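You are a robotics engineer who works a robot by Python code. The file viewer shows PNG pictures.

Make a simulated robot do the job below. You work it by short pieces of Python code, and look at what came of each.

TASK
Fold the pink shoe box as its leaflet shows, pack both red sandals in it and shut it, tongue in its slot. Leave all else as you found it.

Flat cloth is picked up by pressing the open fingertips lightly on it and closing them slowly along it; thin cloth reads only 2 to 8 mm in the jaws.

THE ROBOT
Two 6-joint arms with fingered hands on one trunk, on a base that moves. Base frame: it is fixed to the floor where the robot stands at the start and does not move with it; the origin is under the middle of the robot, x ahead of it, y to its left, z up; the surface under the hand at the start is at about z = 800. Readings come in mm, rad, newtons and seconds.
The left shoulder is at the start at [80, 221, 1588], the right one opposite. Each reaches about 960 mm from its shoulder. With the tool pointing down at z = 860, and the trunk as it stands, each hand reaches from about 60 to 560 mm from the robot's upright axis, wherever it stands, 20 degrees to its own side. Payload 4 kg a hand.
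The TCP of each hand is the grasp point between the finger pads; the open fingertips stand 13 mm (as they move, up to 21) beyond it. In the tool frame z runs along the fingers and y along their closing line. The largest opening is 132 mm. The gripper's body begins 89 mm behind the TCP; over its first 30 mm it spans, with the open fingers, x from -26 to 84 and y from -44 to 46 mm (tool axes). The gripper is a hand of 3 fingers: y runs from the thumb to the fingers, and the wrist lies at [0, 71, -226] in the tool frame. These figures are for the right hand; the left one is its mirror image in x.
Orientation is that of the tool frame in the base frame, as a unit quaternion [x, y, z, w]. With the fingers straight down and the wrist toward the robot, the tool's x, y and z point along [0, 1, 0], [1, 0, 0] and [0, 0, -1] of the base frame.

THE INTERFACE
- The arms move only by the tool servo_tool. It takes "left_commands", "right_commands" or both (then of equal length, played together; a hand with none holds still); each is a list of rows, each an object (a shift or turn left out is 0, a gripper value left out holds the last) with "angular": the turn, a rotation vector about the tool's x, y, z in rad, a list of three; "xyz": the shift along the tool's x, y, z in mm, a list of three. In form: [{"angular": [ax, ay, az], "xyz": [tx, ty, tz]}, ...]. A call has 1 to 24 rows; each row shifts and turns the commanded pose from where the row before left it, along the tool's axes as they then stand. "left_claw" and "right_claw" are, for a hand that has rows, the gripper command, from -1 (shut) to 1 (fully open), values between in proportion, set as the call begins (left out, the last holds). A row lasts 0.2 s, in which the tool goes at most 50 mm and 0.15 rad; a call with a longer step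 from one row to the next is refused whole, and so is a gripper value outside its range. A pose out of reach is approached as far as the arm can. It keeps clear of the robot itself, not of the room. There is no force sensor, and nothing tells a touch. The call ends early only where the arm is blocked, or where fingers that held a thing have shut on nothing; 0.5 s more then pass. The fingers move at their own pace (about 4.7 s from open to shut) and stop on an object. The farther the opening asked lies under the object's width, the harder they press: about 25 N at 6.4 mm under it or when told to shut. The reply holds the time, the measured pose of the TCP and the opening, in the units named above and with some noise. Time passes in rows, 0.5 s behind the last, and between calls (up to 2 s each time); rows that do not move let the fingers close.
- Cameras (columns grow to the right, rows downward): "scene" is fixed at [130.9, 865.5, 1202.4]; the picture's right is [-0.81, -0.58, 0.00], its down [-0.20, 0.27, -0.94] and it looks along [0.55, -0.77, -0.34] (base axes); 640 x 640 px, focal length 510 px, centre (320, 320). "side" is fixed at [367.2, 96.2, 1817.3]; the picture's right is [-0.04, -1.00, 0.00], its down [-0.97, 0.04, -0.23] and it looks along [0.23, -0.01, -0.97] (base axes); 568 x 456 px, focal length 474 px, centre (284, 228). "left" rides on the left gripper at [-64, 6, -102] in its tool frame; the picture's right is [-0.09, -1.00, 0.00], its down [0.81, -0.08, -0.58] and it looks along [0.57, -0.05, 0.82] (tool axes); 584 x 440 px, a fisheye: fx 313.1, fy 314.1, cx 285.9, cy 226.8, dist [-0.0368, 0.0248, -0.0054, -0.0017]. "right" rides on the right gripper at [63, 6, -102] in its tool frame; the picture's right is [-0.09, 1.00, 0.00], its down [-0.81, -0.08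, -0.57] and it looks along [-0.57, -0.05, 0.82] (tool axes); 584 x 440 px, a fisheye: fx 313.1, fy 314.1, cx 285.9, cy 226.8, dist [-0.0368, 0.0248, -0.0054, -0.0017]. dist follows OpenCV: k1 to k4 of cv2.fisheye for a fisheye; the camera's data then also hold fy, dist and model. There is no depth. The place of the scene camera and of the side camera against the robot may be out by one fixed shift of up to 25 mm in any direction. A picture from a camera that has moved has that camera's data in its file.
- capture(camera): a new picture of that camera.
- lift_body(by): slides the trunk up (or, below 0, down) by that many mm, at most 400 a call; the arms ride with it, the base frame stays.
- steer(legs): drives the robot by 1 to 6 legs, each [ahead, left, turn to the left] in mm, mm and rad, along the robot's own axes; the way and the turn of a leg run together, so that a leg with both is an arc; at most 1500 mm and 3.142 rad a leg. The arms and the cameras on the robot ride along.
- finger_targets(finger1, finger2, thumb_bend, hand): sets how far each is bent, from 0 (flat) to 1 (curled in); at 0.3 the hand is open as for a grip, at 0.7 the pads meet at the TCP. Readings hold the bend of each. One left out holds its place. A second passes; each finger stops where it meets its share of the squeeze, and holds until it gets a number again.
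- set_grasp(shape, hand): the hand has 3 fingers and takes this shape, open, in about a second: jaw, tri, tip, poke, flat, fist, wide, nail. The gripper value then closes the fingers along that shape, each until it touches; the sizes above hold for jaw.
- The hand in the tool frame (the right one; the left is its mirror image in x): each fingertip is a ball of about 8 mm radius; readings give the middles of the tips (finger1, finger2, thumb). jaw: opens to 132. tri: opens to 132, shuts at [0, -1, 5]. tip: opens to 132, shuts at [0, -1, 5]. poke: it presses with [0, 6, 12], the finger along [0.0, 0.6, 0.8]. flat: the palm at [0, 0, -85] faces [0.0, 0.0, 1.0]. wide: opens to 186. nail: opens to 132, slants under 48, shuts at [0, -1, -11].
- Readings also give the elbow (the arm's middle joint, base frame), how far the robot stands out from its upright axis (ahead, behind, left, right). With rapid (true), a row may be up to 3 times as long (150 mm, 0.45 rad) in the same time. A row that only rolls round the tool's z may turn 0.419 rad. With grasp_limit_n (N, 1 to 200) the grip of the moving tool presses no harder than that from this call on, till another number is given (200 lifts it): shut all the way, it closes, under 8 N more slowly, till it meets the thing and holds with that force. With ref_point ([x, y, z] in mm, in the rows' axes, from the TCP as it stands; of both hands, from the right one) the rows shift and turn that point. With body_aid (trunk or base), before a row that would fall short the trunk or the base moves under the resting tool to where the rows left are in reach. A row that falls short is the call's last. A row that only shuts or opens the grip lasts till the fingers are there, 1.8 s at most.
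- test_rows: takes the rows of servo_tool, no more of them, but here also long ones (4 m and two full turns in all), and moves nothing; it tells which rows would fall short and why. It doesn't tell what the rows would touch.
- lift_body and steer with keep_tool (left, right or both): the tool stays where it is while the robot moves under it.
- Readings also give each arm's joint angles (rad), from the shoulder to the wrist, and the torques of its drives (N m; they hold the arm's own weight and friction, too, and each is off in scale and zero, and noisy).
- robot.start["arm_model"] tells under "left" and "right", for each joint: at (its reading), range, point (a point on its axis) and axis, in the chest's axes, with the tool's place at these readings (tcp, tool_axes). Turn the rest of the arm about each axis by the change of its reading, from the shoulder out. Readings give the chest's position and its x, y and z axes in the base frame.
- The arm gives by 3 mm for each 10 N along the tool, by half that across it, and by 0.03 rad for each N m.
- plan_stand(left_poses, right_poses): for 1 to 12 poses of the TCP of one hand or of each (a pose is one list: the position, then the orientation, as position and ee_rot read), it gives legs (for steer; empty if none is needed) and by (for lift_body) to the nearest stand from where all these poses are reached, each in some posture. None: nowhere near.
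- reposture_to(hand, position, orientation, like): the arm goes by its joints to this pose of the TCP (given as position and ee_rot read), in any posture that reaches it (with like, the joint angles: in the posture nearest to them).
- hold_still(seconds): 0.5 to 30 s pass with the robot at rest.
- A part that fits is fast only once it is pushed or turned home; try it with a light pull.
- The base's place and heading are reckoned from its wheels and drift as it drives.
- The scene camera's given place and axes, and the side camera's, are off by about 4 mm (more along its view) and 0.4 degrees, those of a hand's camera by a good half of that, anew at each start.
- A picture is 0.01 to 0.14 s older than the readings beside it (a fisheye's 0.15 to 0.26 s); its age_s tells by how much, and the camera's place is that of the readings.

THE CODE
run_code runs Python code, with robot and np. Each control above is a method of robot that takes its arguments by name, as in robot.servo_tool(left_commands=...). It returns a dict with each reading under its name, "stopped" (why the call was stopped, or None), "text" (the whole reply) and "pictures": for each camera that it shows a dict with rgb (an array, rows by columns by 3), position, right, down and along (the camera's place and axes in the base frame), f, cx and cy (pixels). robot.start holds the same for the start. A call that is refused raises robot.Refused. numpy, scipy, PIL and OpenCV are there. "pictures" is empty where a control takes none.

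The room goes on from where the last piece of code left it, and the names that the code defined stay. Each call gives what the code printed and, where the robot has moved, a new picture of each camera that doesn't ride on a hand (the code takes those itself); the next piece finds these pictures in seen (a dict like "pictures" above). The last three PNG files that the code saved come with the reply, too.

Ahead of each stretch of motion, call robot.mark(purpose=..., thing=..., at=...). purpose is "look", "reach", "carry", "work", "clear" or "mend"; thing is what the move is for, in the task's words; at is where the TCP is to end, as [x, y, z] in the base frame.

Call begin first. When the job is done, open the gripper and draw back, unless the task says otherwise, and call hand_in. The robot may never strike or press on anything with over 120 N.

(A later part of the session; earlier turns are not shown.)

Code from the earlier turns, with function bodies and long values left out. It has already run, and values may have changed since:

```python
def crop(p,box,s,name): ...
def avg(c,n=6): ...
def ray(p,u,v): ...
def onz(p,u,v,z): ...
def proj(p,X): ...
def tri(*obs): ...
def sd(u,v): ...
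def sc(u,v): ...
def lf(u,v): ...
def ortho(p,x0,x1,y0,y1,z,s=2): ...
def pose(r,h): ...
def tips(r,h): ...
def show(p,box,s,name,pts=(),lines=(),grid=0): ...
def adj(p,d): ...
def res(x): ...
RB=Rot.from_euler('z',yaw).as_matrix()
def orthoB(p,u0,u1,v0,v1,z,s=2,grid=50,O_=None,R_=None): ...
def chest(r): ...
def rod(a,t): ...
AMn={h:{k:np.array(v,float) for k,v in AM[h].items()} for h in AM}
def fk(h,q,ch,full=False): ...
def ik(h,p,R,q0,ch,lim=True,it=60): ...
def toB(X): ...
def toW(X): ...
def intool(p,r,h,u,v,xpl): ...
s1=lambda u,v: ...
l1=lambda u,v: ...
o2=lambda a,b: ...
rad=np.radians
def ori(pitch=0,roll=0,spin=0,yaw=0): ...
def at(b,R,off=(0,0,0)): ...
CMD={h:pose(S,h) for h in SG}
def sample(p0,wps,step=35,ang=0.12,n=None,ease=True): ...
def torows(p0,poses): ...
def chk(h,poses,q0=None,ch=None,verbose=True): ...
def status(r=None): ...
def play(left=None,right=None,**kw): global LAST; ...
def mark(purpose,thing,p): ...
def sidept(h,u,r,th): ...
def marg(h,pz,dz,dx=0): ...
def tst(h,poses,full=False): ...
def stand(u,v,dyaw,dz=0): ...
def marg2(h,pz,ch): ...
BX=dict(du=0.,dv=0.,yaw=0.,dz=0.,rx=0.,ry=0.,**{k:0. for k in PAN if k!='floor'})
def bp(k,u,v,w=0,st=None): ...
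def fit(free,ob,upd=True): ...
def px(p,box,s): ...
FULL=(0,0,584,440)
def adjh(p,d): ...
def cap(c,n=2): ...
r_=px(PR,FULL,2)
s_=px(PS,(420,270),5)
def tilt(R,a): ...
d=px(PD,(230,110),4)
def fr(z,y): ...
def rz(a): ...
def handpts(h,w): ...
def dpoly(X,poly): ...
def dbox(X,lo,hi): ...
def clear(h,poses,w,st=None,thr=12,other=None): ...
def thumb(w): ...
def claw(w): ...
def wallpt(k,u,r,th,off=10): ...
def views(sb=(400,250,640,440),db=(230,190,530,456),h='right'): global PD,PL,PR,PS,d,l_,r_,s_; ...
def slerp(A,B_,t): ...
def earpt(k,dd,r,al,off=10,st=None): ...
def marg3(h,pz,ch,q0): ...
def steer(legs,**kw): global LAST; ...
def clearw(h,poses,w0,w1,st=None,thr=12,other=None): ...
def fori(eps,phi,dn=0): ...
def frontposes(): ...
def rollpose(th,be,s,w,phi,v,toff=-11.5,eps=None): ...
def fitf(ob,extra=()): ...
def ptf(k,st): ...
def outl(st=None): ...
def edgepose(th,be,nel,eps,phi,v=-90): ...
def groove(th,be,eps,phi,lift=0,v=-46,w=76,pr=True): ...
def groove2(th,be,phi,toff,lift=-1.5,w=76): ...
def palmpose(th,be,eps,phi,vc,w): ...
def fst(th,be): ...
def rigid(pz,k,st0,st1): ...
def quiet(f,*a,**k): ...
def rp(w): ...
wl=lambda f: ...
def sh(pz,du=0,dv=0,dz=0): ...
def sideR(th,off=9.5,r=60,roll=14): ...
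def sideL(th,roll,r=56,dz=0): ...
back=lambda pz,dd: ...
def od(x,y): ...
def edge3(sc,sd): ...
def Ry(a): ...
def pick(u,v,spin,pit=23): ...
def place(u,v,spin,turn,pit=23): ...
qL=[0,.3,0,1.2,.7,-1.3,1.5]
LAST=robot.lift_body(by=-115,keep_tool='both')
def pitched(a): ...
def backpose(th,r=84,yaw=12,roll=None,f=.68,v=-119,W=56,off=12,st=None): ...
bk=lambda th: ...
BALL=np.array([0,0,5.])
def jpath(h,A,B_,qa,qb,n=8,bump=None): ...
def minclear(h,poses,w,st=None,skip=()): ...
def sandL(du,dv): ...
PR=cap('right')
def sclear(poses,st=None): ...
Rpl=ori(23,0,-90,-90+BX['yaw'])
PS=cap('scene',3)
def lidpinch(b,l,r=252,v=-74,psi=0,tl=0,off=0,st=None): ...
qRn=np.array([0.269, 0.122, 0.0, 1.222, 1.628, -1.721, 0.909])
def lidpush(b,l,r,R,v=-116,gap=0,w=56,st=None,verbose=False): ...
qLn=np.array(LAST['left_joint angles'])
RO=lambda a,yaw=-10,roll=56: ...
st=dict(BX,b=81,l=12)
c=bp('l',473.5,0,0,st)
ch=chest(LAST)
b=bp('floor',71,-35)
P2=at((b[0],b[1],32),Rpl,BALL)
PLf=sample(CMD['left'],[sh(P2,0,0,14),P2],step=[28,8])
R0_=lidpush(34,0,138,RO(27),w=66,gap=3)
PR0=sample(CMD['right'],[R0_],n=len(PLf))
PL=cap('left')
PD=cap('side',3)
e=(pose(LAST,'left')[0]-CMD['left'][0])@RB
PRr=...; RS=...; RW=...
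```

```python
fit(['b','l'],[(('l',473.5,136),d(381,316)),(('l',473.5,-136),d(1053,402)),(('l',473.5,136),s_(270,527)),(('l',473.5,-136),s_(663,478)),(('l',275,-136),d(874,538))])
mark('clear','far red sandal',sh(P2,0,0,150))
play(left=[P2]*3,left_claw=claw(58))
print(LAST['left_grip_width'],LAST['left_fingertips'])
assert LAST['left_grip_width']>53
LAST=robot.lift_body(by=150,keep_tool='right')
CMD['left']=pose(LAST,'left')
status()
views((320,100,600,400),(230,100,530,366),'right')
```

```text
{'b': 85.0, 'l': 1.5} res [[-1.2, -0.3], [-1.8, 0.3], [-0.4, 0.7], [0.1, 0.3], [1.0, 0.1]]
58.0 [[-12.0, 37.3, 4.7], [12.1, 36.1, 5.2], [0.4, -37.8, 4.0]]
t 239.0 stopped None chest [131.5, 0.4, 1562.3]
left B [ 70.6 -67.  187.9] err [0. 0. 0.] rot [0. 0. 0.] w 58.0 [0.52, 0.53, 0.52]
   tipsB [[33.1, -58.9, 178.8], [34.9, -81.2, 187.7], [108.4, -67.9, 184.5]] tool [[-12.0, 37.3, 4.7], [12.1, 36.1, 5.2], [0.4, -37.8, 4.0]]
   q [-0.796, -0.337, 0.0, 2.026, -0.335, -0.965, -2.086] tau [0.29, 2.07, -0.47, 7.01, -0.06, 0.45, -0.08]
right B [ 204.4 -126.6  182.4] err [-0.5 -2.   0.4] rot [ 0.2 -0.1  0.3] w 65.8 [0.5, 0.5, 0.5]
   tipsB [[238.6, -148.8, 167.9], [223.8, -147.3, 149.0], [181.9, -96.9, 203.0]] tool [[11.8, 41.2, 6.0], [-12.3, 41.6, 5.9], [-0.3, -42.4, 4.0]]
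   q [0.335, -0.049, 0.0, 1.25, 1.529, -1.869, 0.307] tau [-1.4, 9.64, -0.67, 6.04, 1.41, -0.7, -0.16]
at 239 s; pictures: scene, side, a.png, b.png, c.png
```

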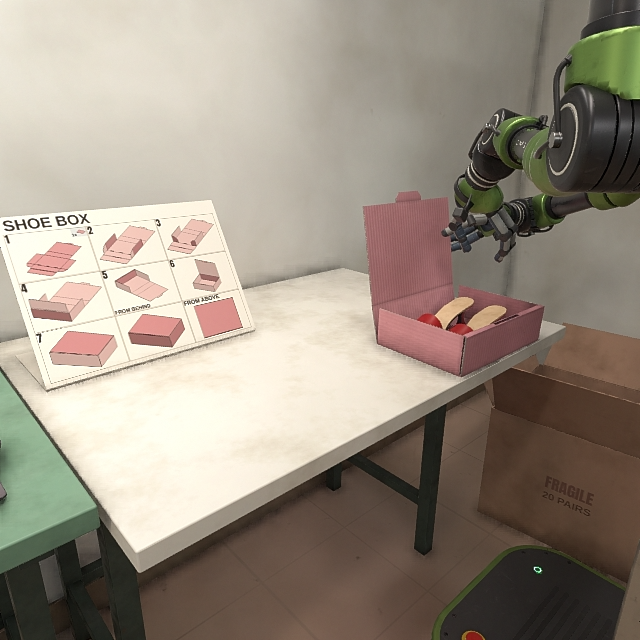

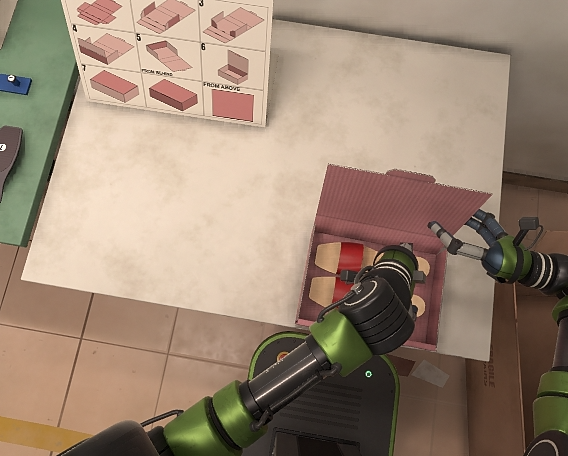

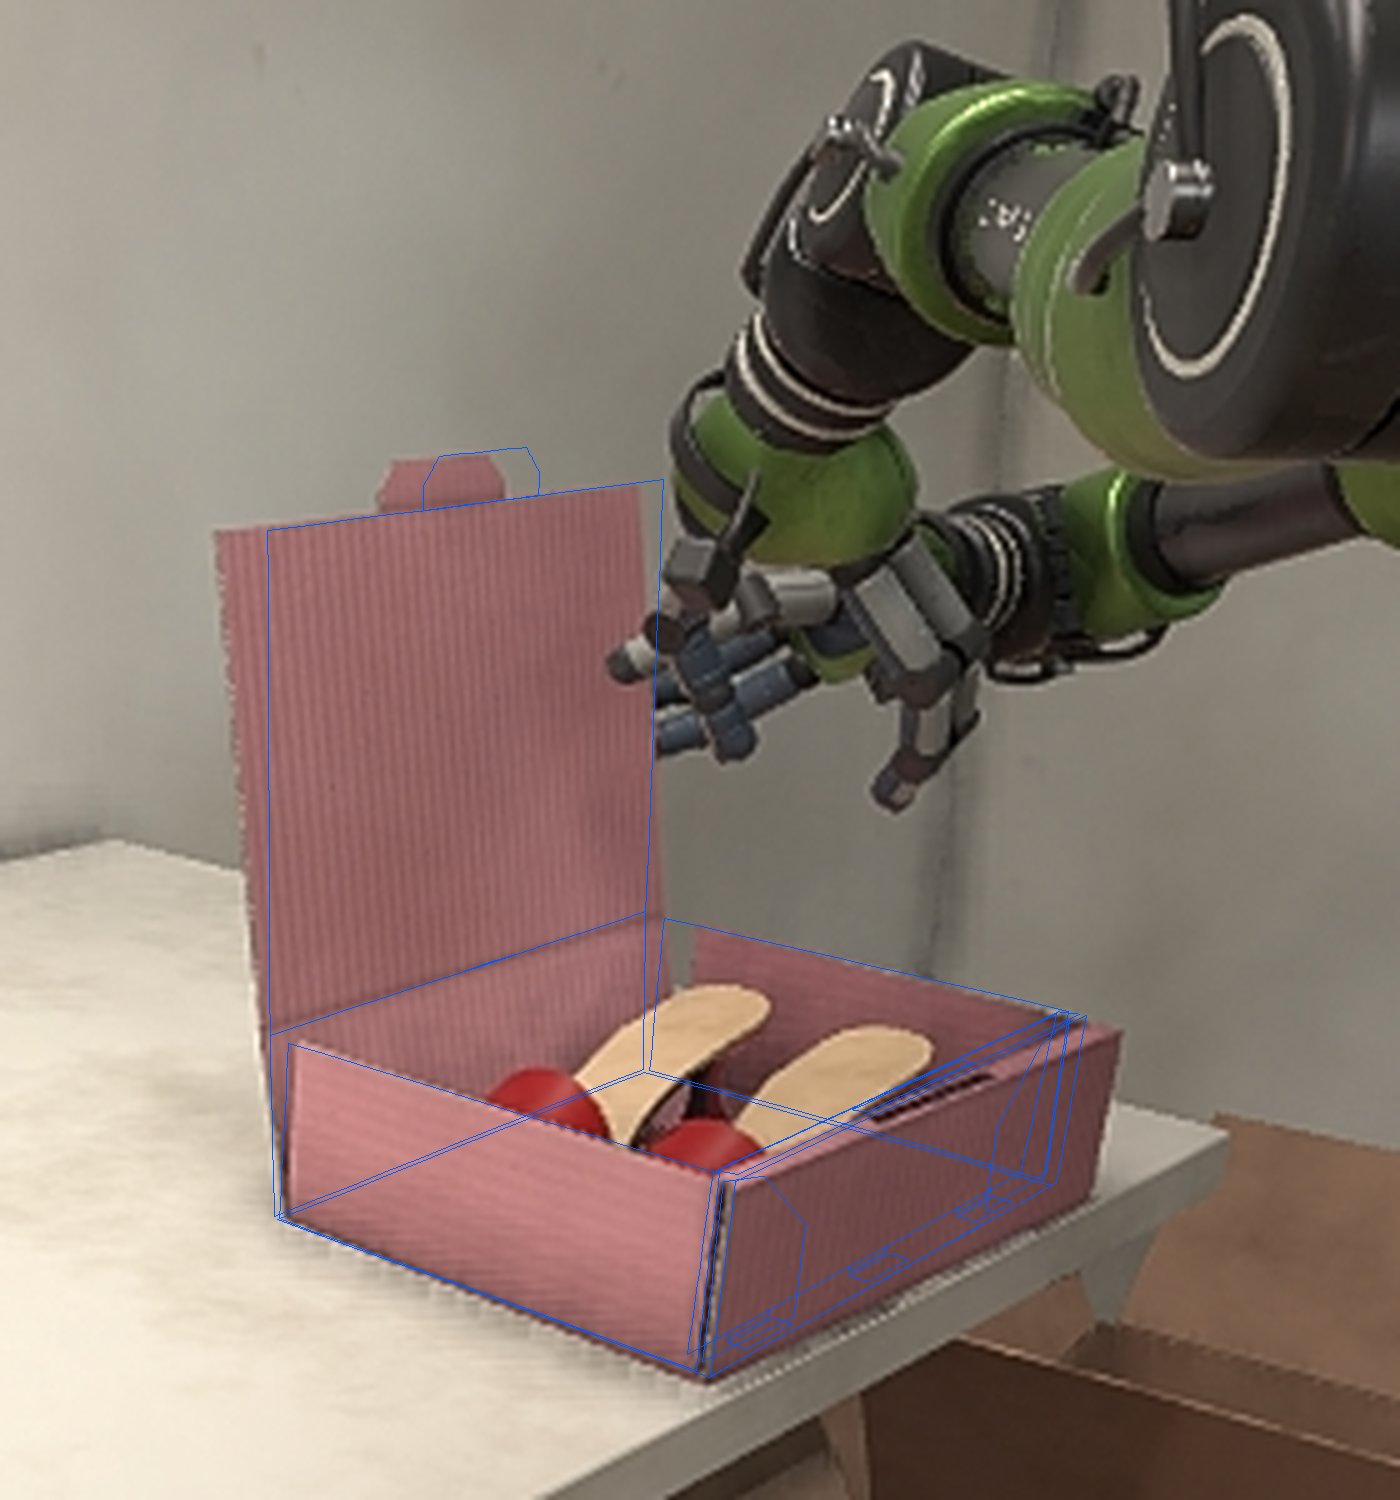

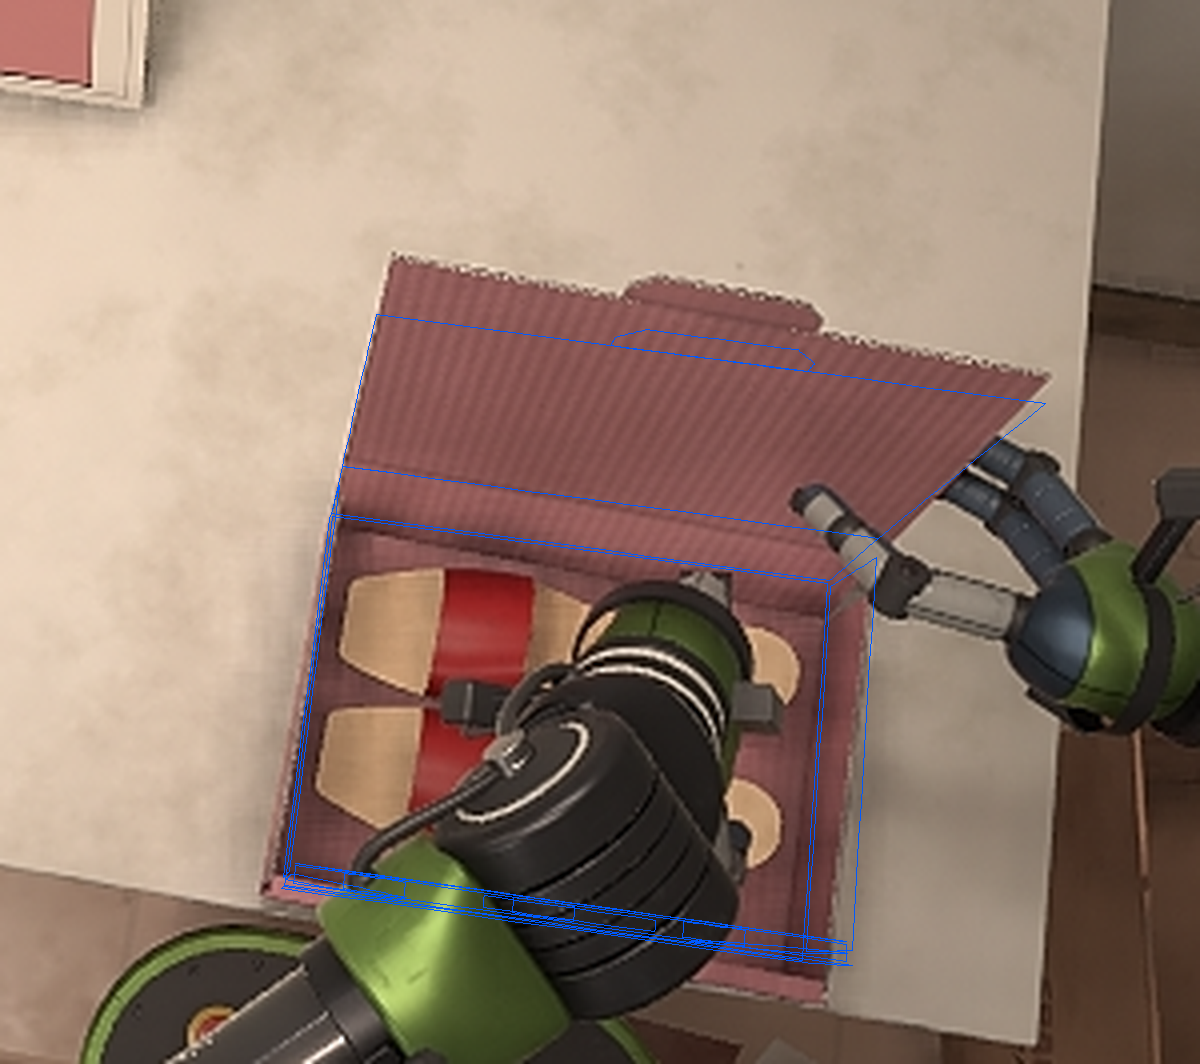

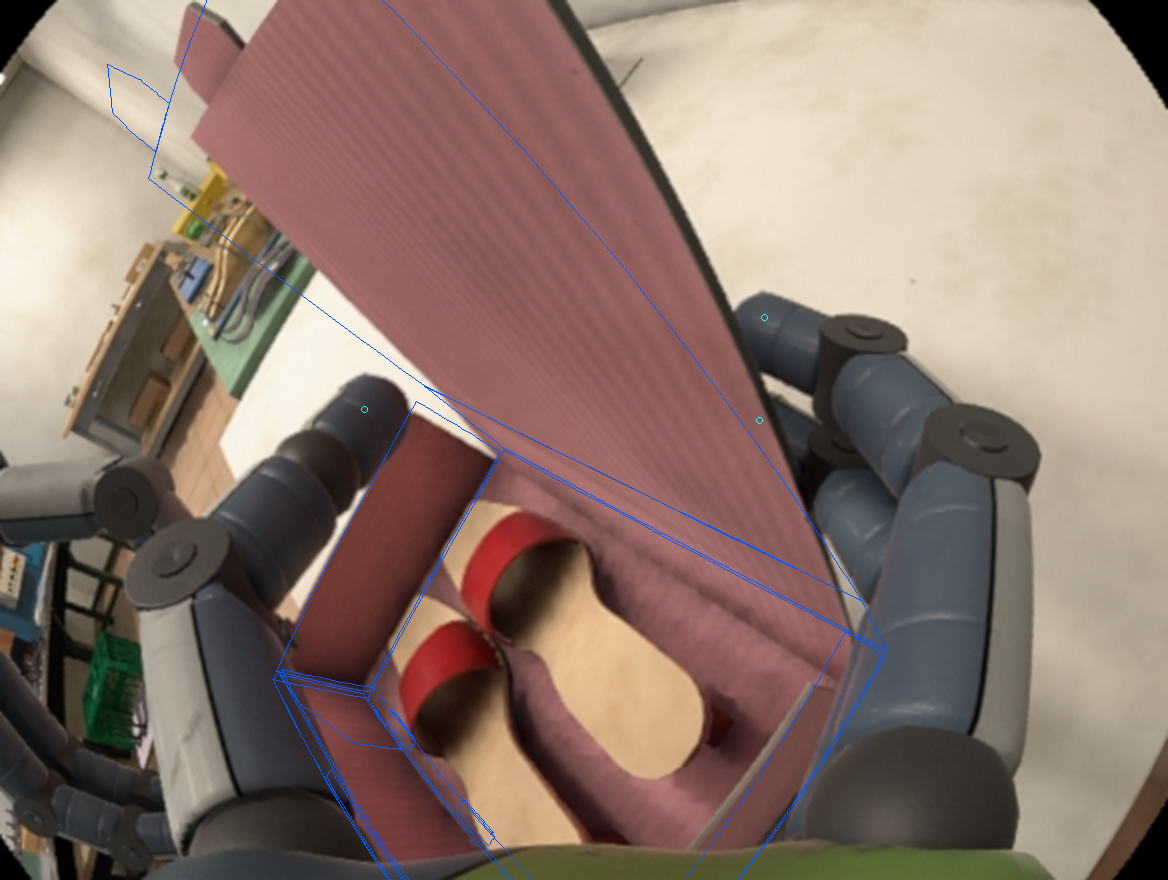

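```python
fit(['du','dv','yaw','b','l'],[(('l',473.5,136),d(392,257)),(('l',473.5,-136),d(1051,377)),(('l',473.5,136),s_(215,532)),(('l',473.5,-136),s_(640,486)),(('l',275,-136),d(880,563)),
 (('f',-78,137),d(262,895)),(('f',-78,-137),d(827,1003)),(('f',-78,-137),s_(1122,1030)),(('f',-3,137),s_(708,1385)),(('f',-3,-137),s_(1090,1197)),(('floor',198,135.5),s_(285,1220)),(('l',473.5,136),r_(191,136)),(('g',473.5,40),r_(208,104))])
X=toB(tips(LAST,'right'));Rk,t=ptf('l',BX);print(((X-t)@Rk).round(1))
views((320,100,600,400),(230,100,530,366),'right')
print(bp('l',473.5,0))
```

```text
{'du': -16.9, 'dv': -27.5, 'yaw': -1.2, 'b': 79.9, 'l': -1.0} res [[-0.2, -0.1], [-0.3, -0.3], [0.7, 0.5], [0.1, 0.1], [-0.5, 0.1], [0.5, -0.6], [0.3, 0.2], [-0.1, 0.4], [-0.0, 0.9], [0.1, 0.9], [0.7, 0.6], [-0.6, -0.8], [-0.8, -0.8]]
[[ 374.7 -116.   -26.5]
 [ 353.3 -114.8  -15.6]
 [ 397.9  -65.3   36.9]]
[234.  -32.7 270. ]
at 239 s; pictures: a.png, b.png, c.png
```

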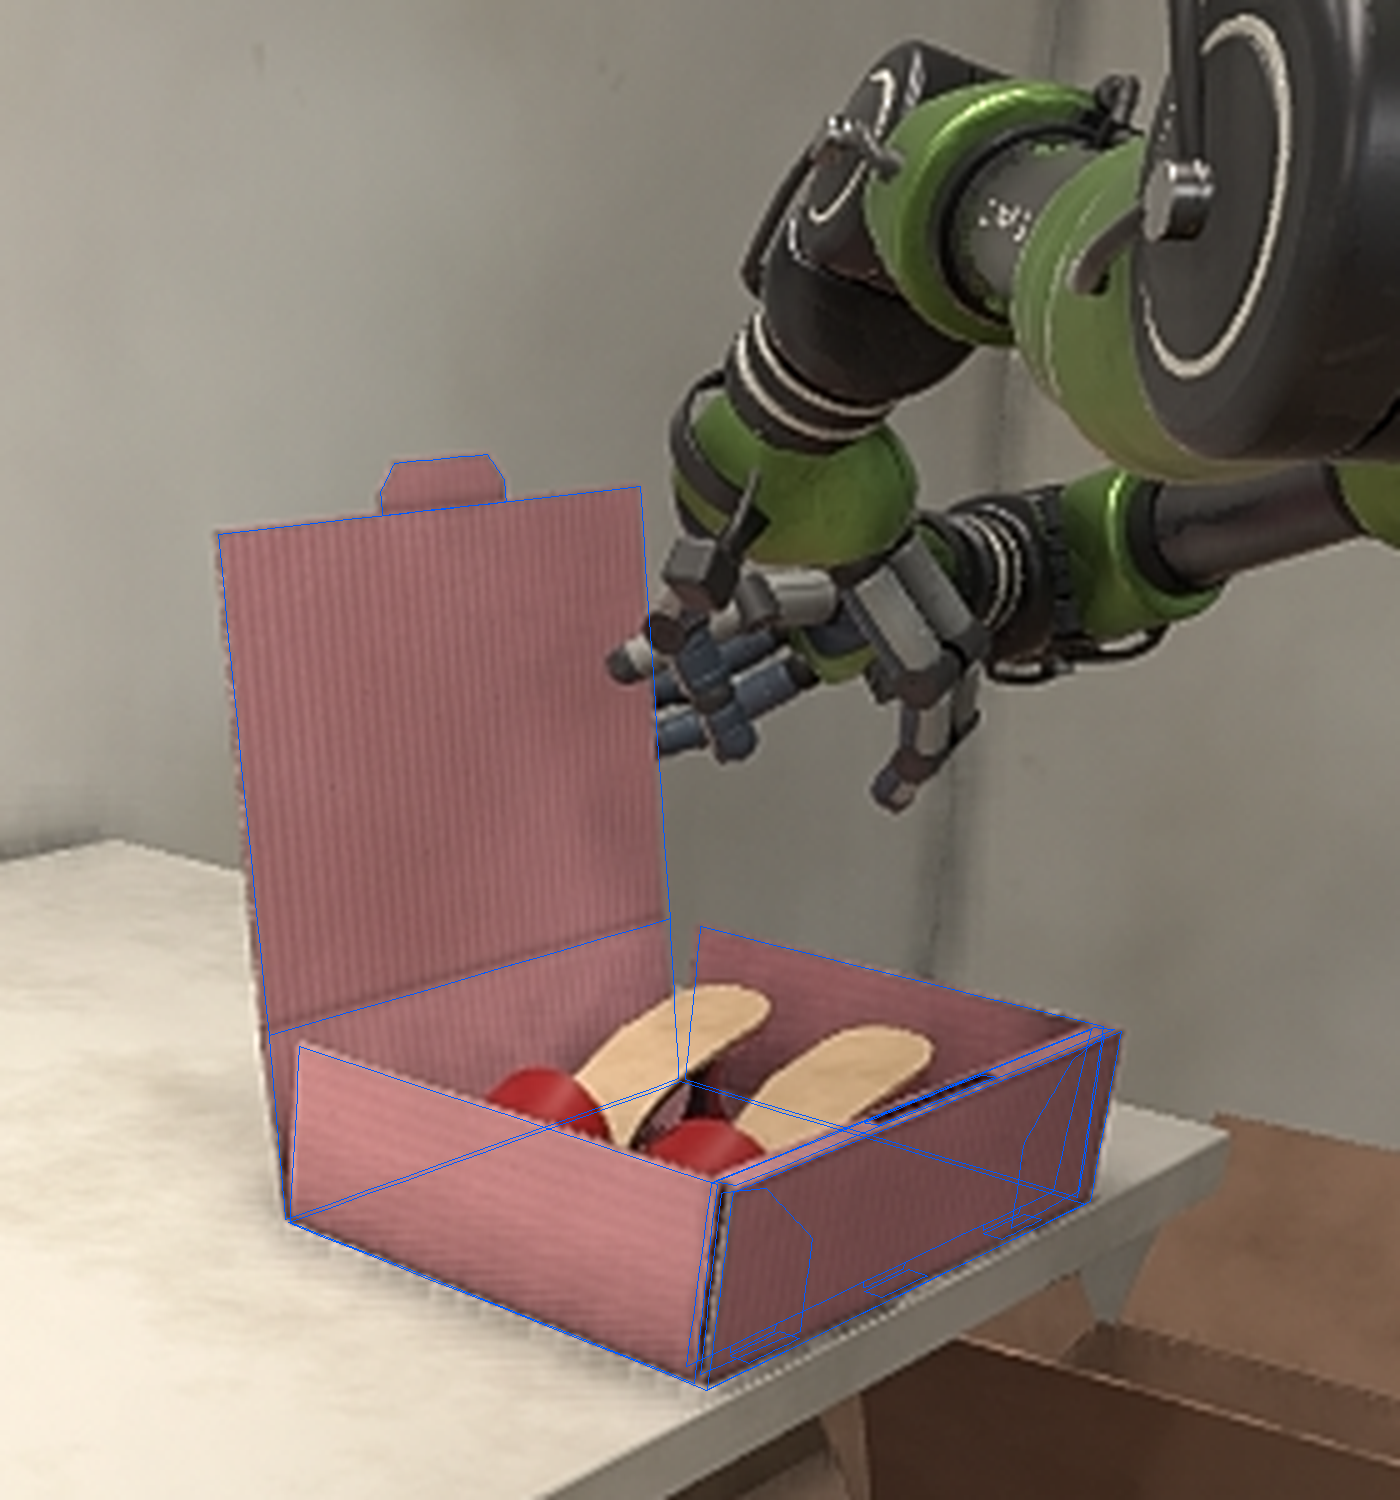

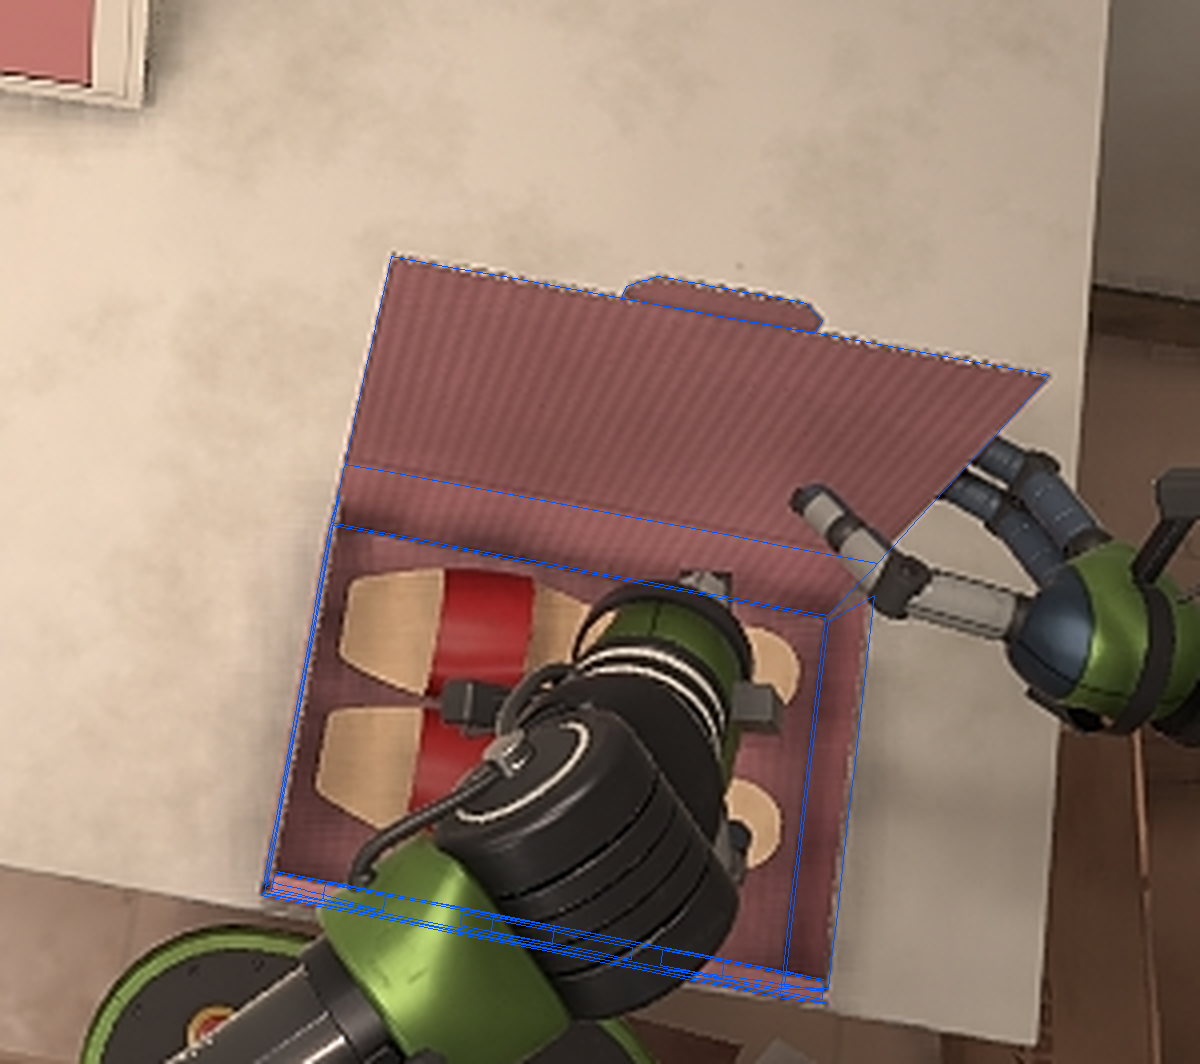

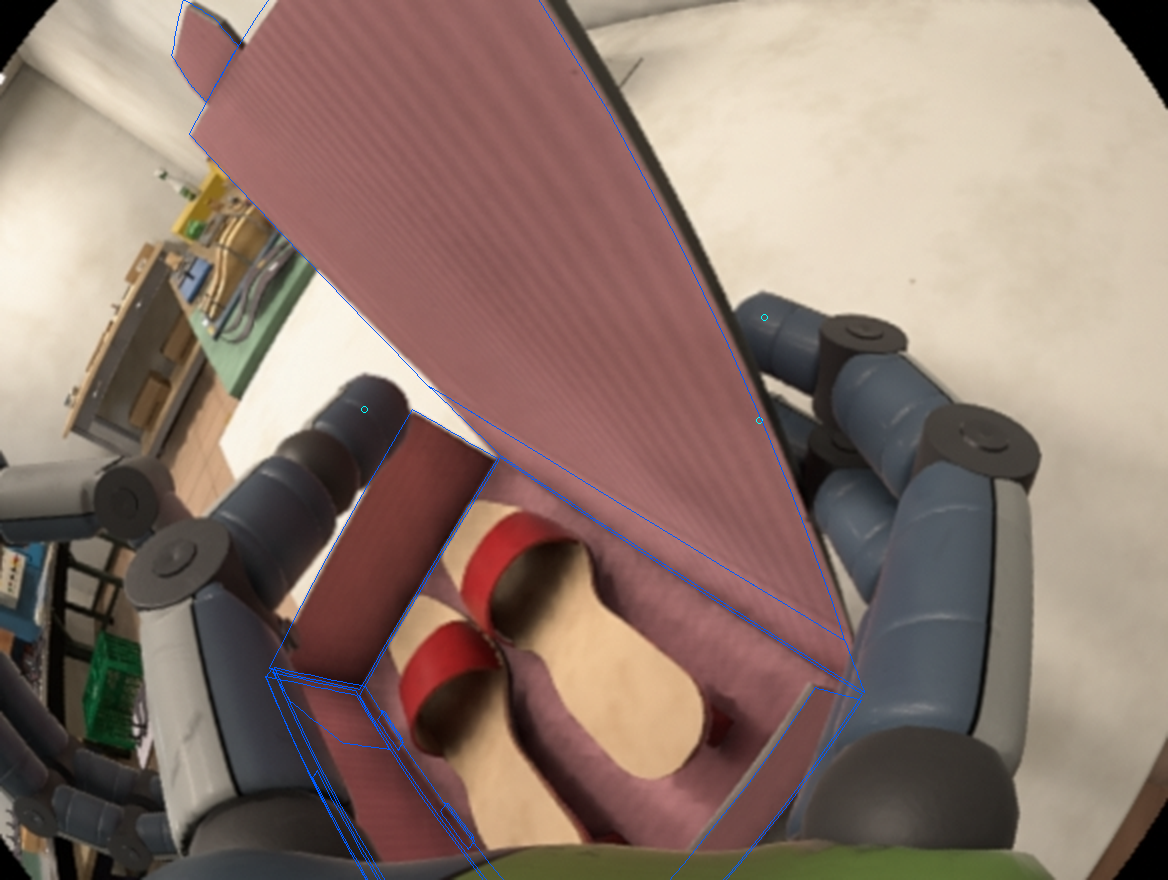

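```python
BX.update(b=79.4,l=-0.4)
WT=30
def tongpose(n,s,er,st=None,v=0):
    st=st or BX;a=st['b']+st['l']
    return at(bp('l',473.5+s,v,-n,st),fori(er-(90-a),0),(0,WT/2+8,5))
T0=tongpose(11,40,57)
qLn=np.array(LAST['left_joint angles'])
J=jpath('left',CMD['left'],T0,qLn,[-.75,0,0,1.9,-.4,-1.85,.75],n=10)
a0=toB(CMD['left'][0]);a1=toB(T0[0]);print(a0,a1)
W=[]
for s,(p,R) in zip(np.linspace(0,1,11)[1:],J):
    m=np.array([100,-25,305.]);x=(1-s)**2*a0+2*s*(1-s)*m+s*s*a1;W.append((toW(x),R))
PT=sample(CMD['left'],W,step=35,ang=.142);print(len(PT),tst('left',PT))
clear('left',PT,45,other=([CMD['right']],66),thr=40)
print([marg3('left',p,chest(LAST),qLn if i<10 else qL) for i,p in enumerate(PT)][::3])
import matplotlib;matplotlib.use('Agg')
```

```text
[ 70.6 -67.  187.9] [233.2 -32.6 294. ]
23 every row is in reach
left {'l': (9.8, 22, 'th2'), 'g': (10.4, 22, 'th2'), 'other': (56.3, 0, 'th1')}
['-0.76 -0.33 -0.98 -2.06/444 ', '-0.65 -0.35 -1.10 -1.81/423 ', '-0.57 -0.36 -1.22 -1.51/408 ', '-0.53 -0.36 -1.34 -1.15/398 ', '-0.55 -0.33 -1.49 -0.75/392 ', '-0.59 -0.26 -1.64 -0.32/396 ', '-0.63 -0.14 -1.80  0.11/416 ', '-0.65  0.03 -1.92  0.53/456 ']
Traceback (most recent call last):
  File "code140", line 16, in <module>
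    import matplotlib;matplotlib.use('Agg')
    ^^^^^^^^^^^^^^^^^
ModuleNotFoundError: No module named 'matplotlib'
at 239 s; pictures: scene, side
```

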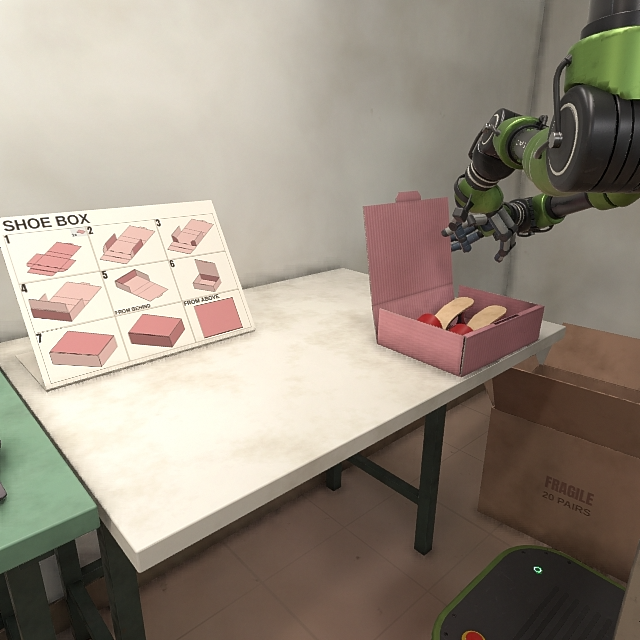

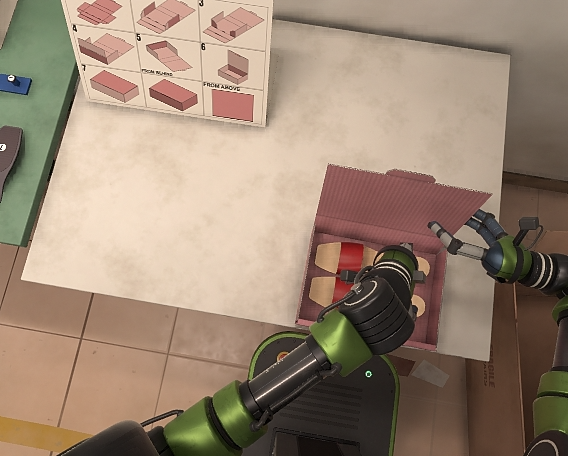

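```python
mark('reach','tongue of the pink shoe box',T0)
play(left=PT,left_claw=claw(WT),grasp_limit_n=200)
status()
def lidloc(h='left'):
    Rk,t=ptf('l',BX);X=(toB(tips(LAST,h))-t)@Rk;print(h,'tips (n,s,v)',np.stack([-X[:,2],X[:,0]-473.5,X[:,1]],1).round(1).tolist())
lidloc()
def tv(sb=(360,150,480,250)):
    global PR,PL,PS,PD,r_,l_,s_,d
    PR=cap('right');PL=cap('left');PS=cap('scene',3);PD=cap('side',3)
    r_=px(PR,(0,0,240,180),5);l_=px(PL,FULL,2);s_=px(PS,sb,9);d=px(PD,(230,100,530,366),4)
    show(PS,sb,9,'a.png',tips(LAST,'left'),outl());show(PR,(0,0,240,180),5,'b.png',tips(LAST,'left'),outl());show(PL,FULL,2,'c.png',tips(LAST,'left'),outl())
tv()
```

```text
t 244.1 stopped None chest [133.1, -1.1, 1561.9]
left B [232.9 -33.2 296.1] err [-0.3 -0.5  2.1] rot [-0.1 -0.1  0.5] w 29.5 [0.61, 0.61, 0.61]
   tipsB [[252.8, -45.6, 309.0], [251.6, -20.6, 309.2], [218.9, -33.7, 276.8]] tool [[-12.2, 23.2, 5.5], [12.8, 22.3, 4.3], [-0.7, -23.6, 3.3]]
   q [-0.658, 0.049, 0.0, 1.979, -0.066, -1.937, 0.613] tau [0.7, 9.23, -0.55, 5.68, 0.0, 0.12, -0.06]
right B [ 204.7 -127.9  181.3] err [-0.2 -3.2 -0.7] rot [ 0.  -0.1  0.3] w 65.4 [0.5, 0.5, 0.5]
   tipsB [[238.9, -150.1, 166.9], [223.8, -149.4, 149.1], [182.1, -98.1, 201.7]] tool [[11.8, 41.2, 6.0], [-11.6, 41.3, 4.8], [-0.3, -42.4, 4.0]]
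   q [0.333, -0.051, 0.0, 1.253, 1.529, -1.868, 0.311] tau [-0.95, 8.53, -0.51, 6.19, 1.38, -0.85, -0.2]
left tips (n,s,v) [[10.9, 41.9, -12.5], [9.3, 41.8, 12.4], [-16.4, 3.8, -1.4]]
at 244 s; pictures: scene, side, a.png, b.png, c.png
```

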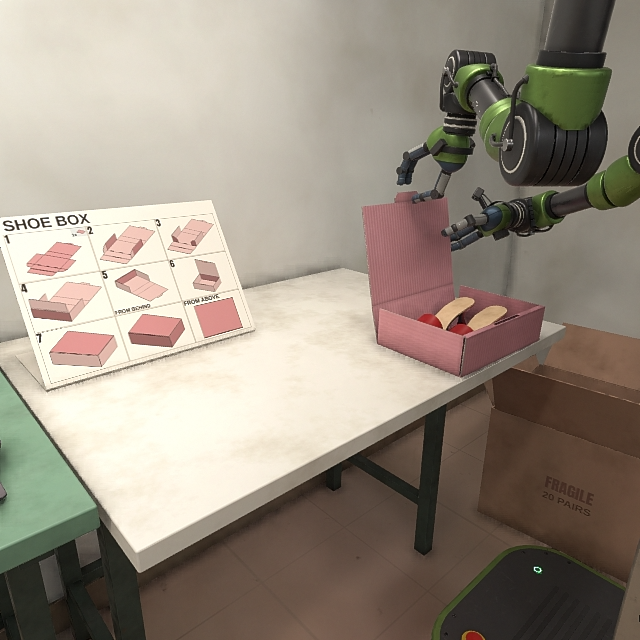

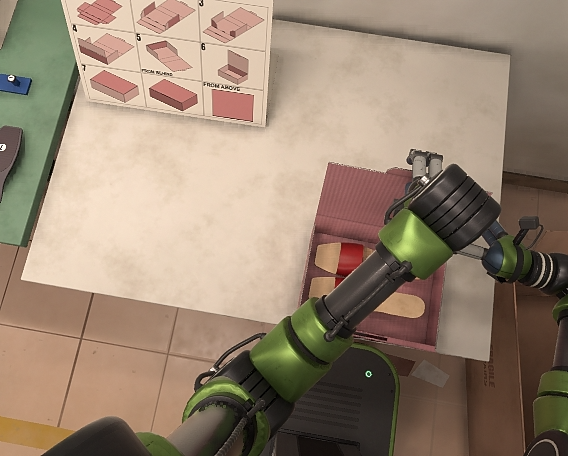

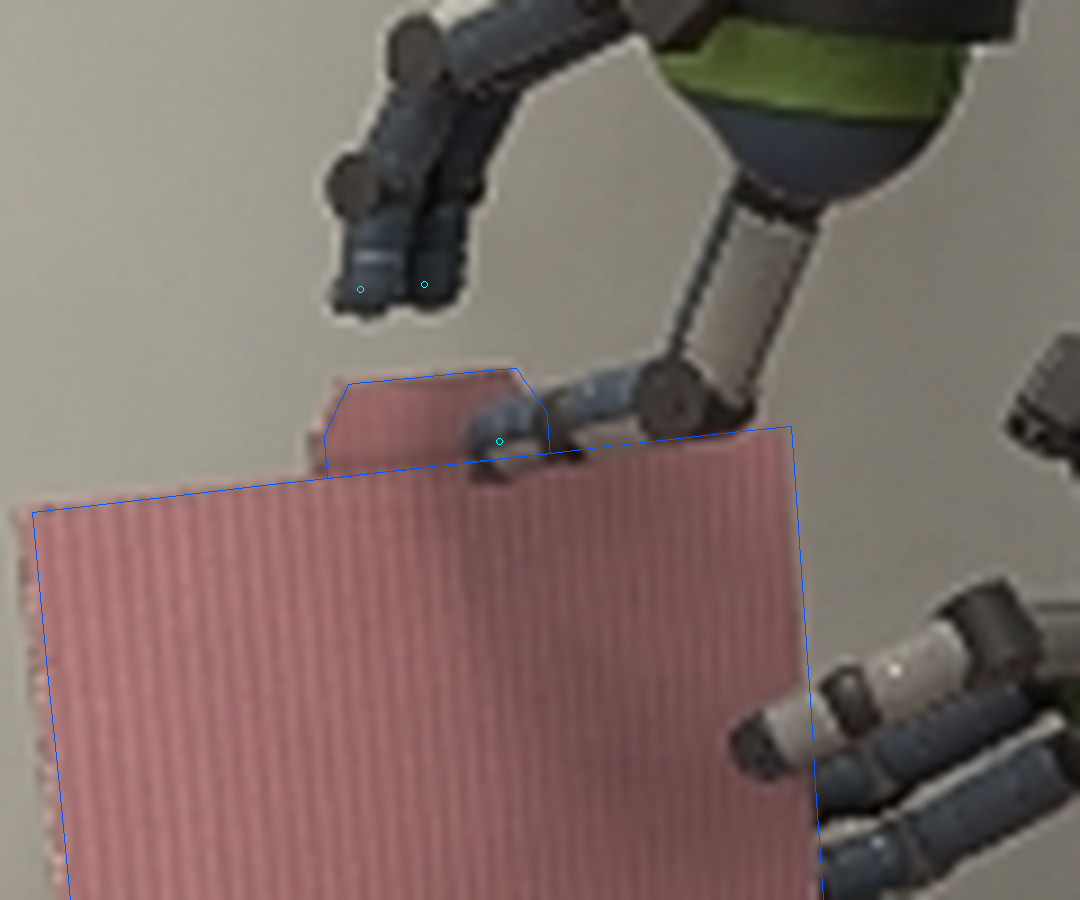

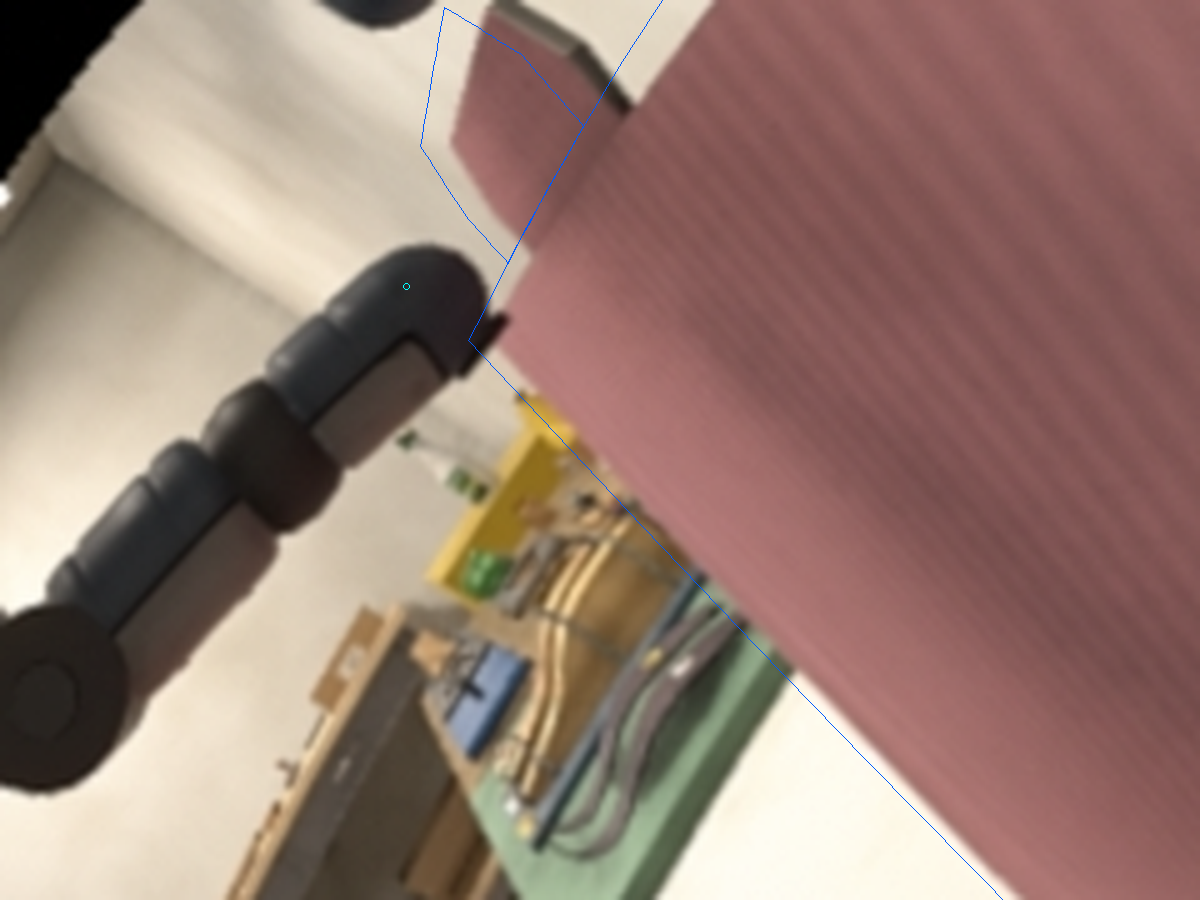

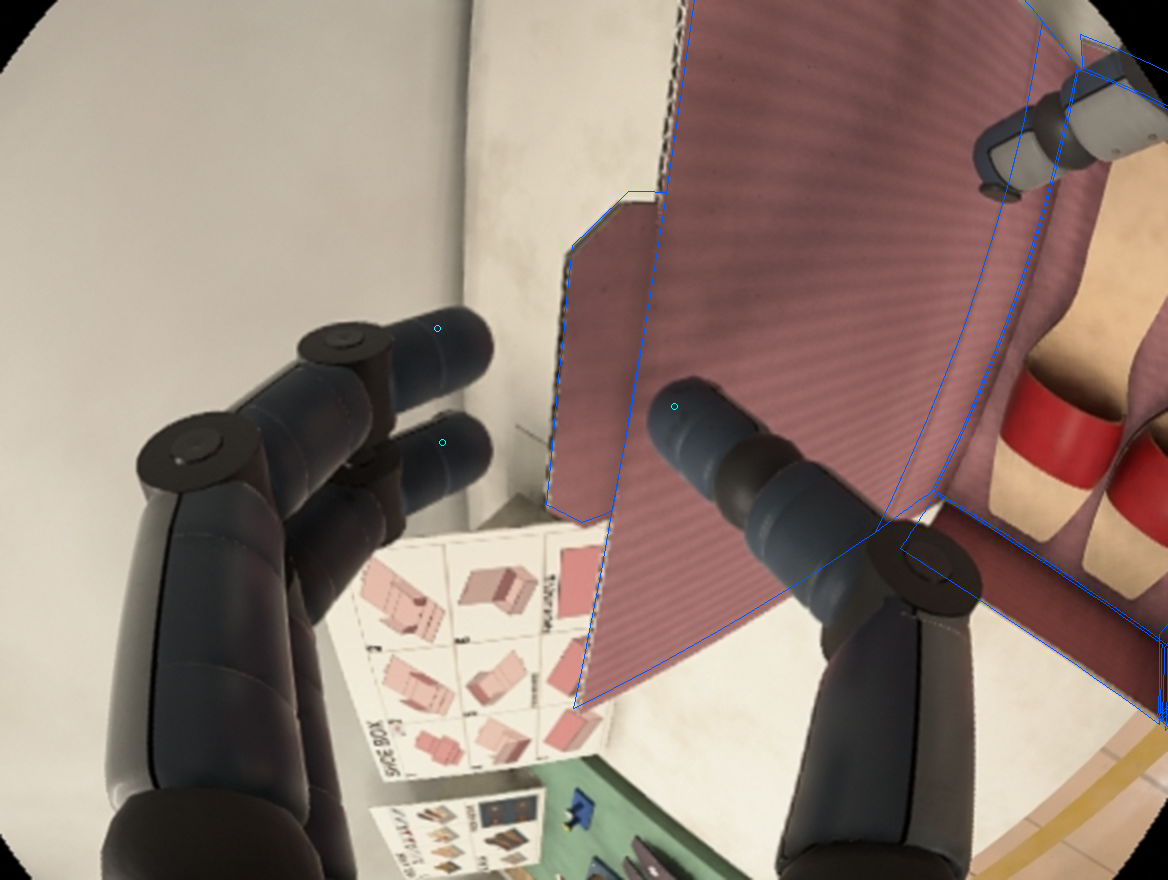

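```python
for nm,a,b_ in(('creaseR',l_(657,203),r_(625,115)),('creaseL',l_(608,520),r_(531,250)),('tipL',l_(549,510),r_(450,145)),('tipR',l_(571,255),r_(487,12)),('cornerL',l_(579,712),r_(487,335))):
    X,e=tri(a,b_);Rk,t=ptf('l',BX);Y=(toB(X)-t)@Rk;print(nm,'n,s,v',np.round([-Y[2],Y[0]-473.5,Y[1]],1),e)
def gsolve(n,s,er,w=WT):
    nm,Pt,rr=handpts('left',w);k=[i for i,x in enumerate(nm) if x.startswith('f1')]
    Y=Pt[k,1]-(w/2+8);Z=Pt[k,2]-5;Y=np.interp(np.linspace(0,14,80),range(15),Y);Z=np.interp(np.linspace(0,14,80),range(15),Z);r=np.interp(np.linspace(0,14,80),range(15),rr[k])
    e=rad(er);Q=np.stack([n+Y*np.cos(e)+Z*np.sin(e),s+Y*np.sin(e)-Z*np.cos(e)],1)
    for g in np.arange(170,-1,-.5):
        t=np.array([-np.sin(rad(g)),np.cos(rad(g))]);ro=np.clip(Q@t,0,20.5);D=np.linalg.norm(Q-ro[:,None]*t,axis=1)-r-1
        if D.min()<0:return g,round(float(ro[D.argmin()]),1)
    return 0,None
S=WT+17
for er,s in[(57,13),(62,14.5),(68,16),(74,16.5),(80,16),(86,14.5),(91,12),(95,8.5),(99,4),(103,0),(106,-2.5)]:
    n=-11.5+S*np.cos(rad(er)) if er<=95 else -16.
    print(er,round(n,1),s,gsolve(n,s,er))
```

```text
creaseR n,s,v [  4.2  -1.6 -36.7] [0.2, 0.2]
creaseL n,s,v [ 3.7 -1.2 45.9] [1.0, 1.0]
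tipL n,s,v [ 3.3 18.  34.9] [0.7, 0.7]
tipR n,s,v [  3.6  18.  -26.8] [0.2, 0.2]
cornerL n,s,v [  2.4  -2.7 142.9] [2.0, 2.0]
57 14.1 13 (np.float64(1.0), 20.5)
62 10.6 14.5 (np.float64(11.5), 20.5)
68 6.1 16 (np.float64(23.0), 20.5)
74 1.5 16.5 (np.float64(35.0), 20.5)
80 -3.3 16 (np.float64(47.5), 20.5)
86 -8.2 14.5 (np.float64(62.0), 14.1)
91 -12.3 12 (np.float64(77.0), 14.7)
95 -15.6 8.5 (np.float64(91.5), 15.4)
99 -16.0 4 (np.float64(109.0), 13.8)
103 -16.0 0 (np.float64(124.0), 13.3)
106 -16.0 -2.5 (np.float64(132.5), 13.5)
at 244 s; pictures: none, as the robot has not moved
```

```python
ST0=dict(BX)
tp=lambda n,s,er:tongpose(n+5.2,s-3.5,er,ST0,v=4)
K=[(57,28),(57,13),(62,14),(68,15.3),(74,15.8),(80,15.3),(86,14),(91,11.5),(94.5,8)]
W=[tp(-11.5+S*np.cos(rad(er)),s,er) for er,s in K]+[tp(-15.5,3.5,99),tp(-15,0,103)]
P=sample(CMD['left'],W,step=[9,9]+[4]*7+[2.5,2.5],ang=.07)
print(len(P),tst('left',P));clear('left',P,WT,other=([CMD['right']],66),thr=0)
assert tst('left',P)=='every row is in reach'
mark('work','tongue of the pink shoe box',W[-1])
play(left=P)
status();lidloc();tv()
```

```text
18 every row is in reach
left {'l': (-9.5, 17, 'th2'), 'g': (-7.5, 10, 'f12'), 'other': (25.4, 17, 'cam')}
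t 248.2 stopped None chest [131.1, 0.3, 1561.8]
left B [220.2 -28.1 247.4] err [0.3 0.3 2.2] rot [0.1 0.1 0.1] w 29.8 [0.6, 0.62, 0.61]
   tipsB [[225.8, -40.7, 271.0], [224.0, -15.3, 269.8], [224.7, -28.4, 223.0]] tool [[-12.5, 23.4, 6.6], [12.8, 22.3, 4.3], [-0.3, -24.5, 3.7]]
   q [-0.911, -0.236, 0.0, 1.693, -0.833, -0.974, 1.203] tau [0.99, 2.76, -0.27, 5.31, -0.19, -0.02, 0.02]
right B [ 204.3 -127.8  181.4] err [-0.5 -3.1 -0.6] rot [ 0.  -0.1  0.3] w 65.3 [0.5, 0.5, 0.5]
   tipsB [[238.6, -150.0, 167.0], [223.4, -149.2, 149.2], [181.8, -98.0, 201.8]] tool [[11.8, 41.2, 6.0], [-11.6, 41.3, 4.8], [-0.3, -42.4, 4.0]]
   q [0.333, -0.049, 0.0, 1.251, 1.529, -1.868, 0.311] tau [-1.36, 9.94, -0.47, 5.89, 1.43, -0.8, -0.22]
left tips (n,s,v) [[-8.4, -0.6, -8.2], [-10.4, -2.1, 17.1], [-0.5, -47.9, 4.0]]
at 248 s; pictures: scene, side, a.png, b.png, c.png
```

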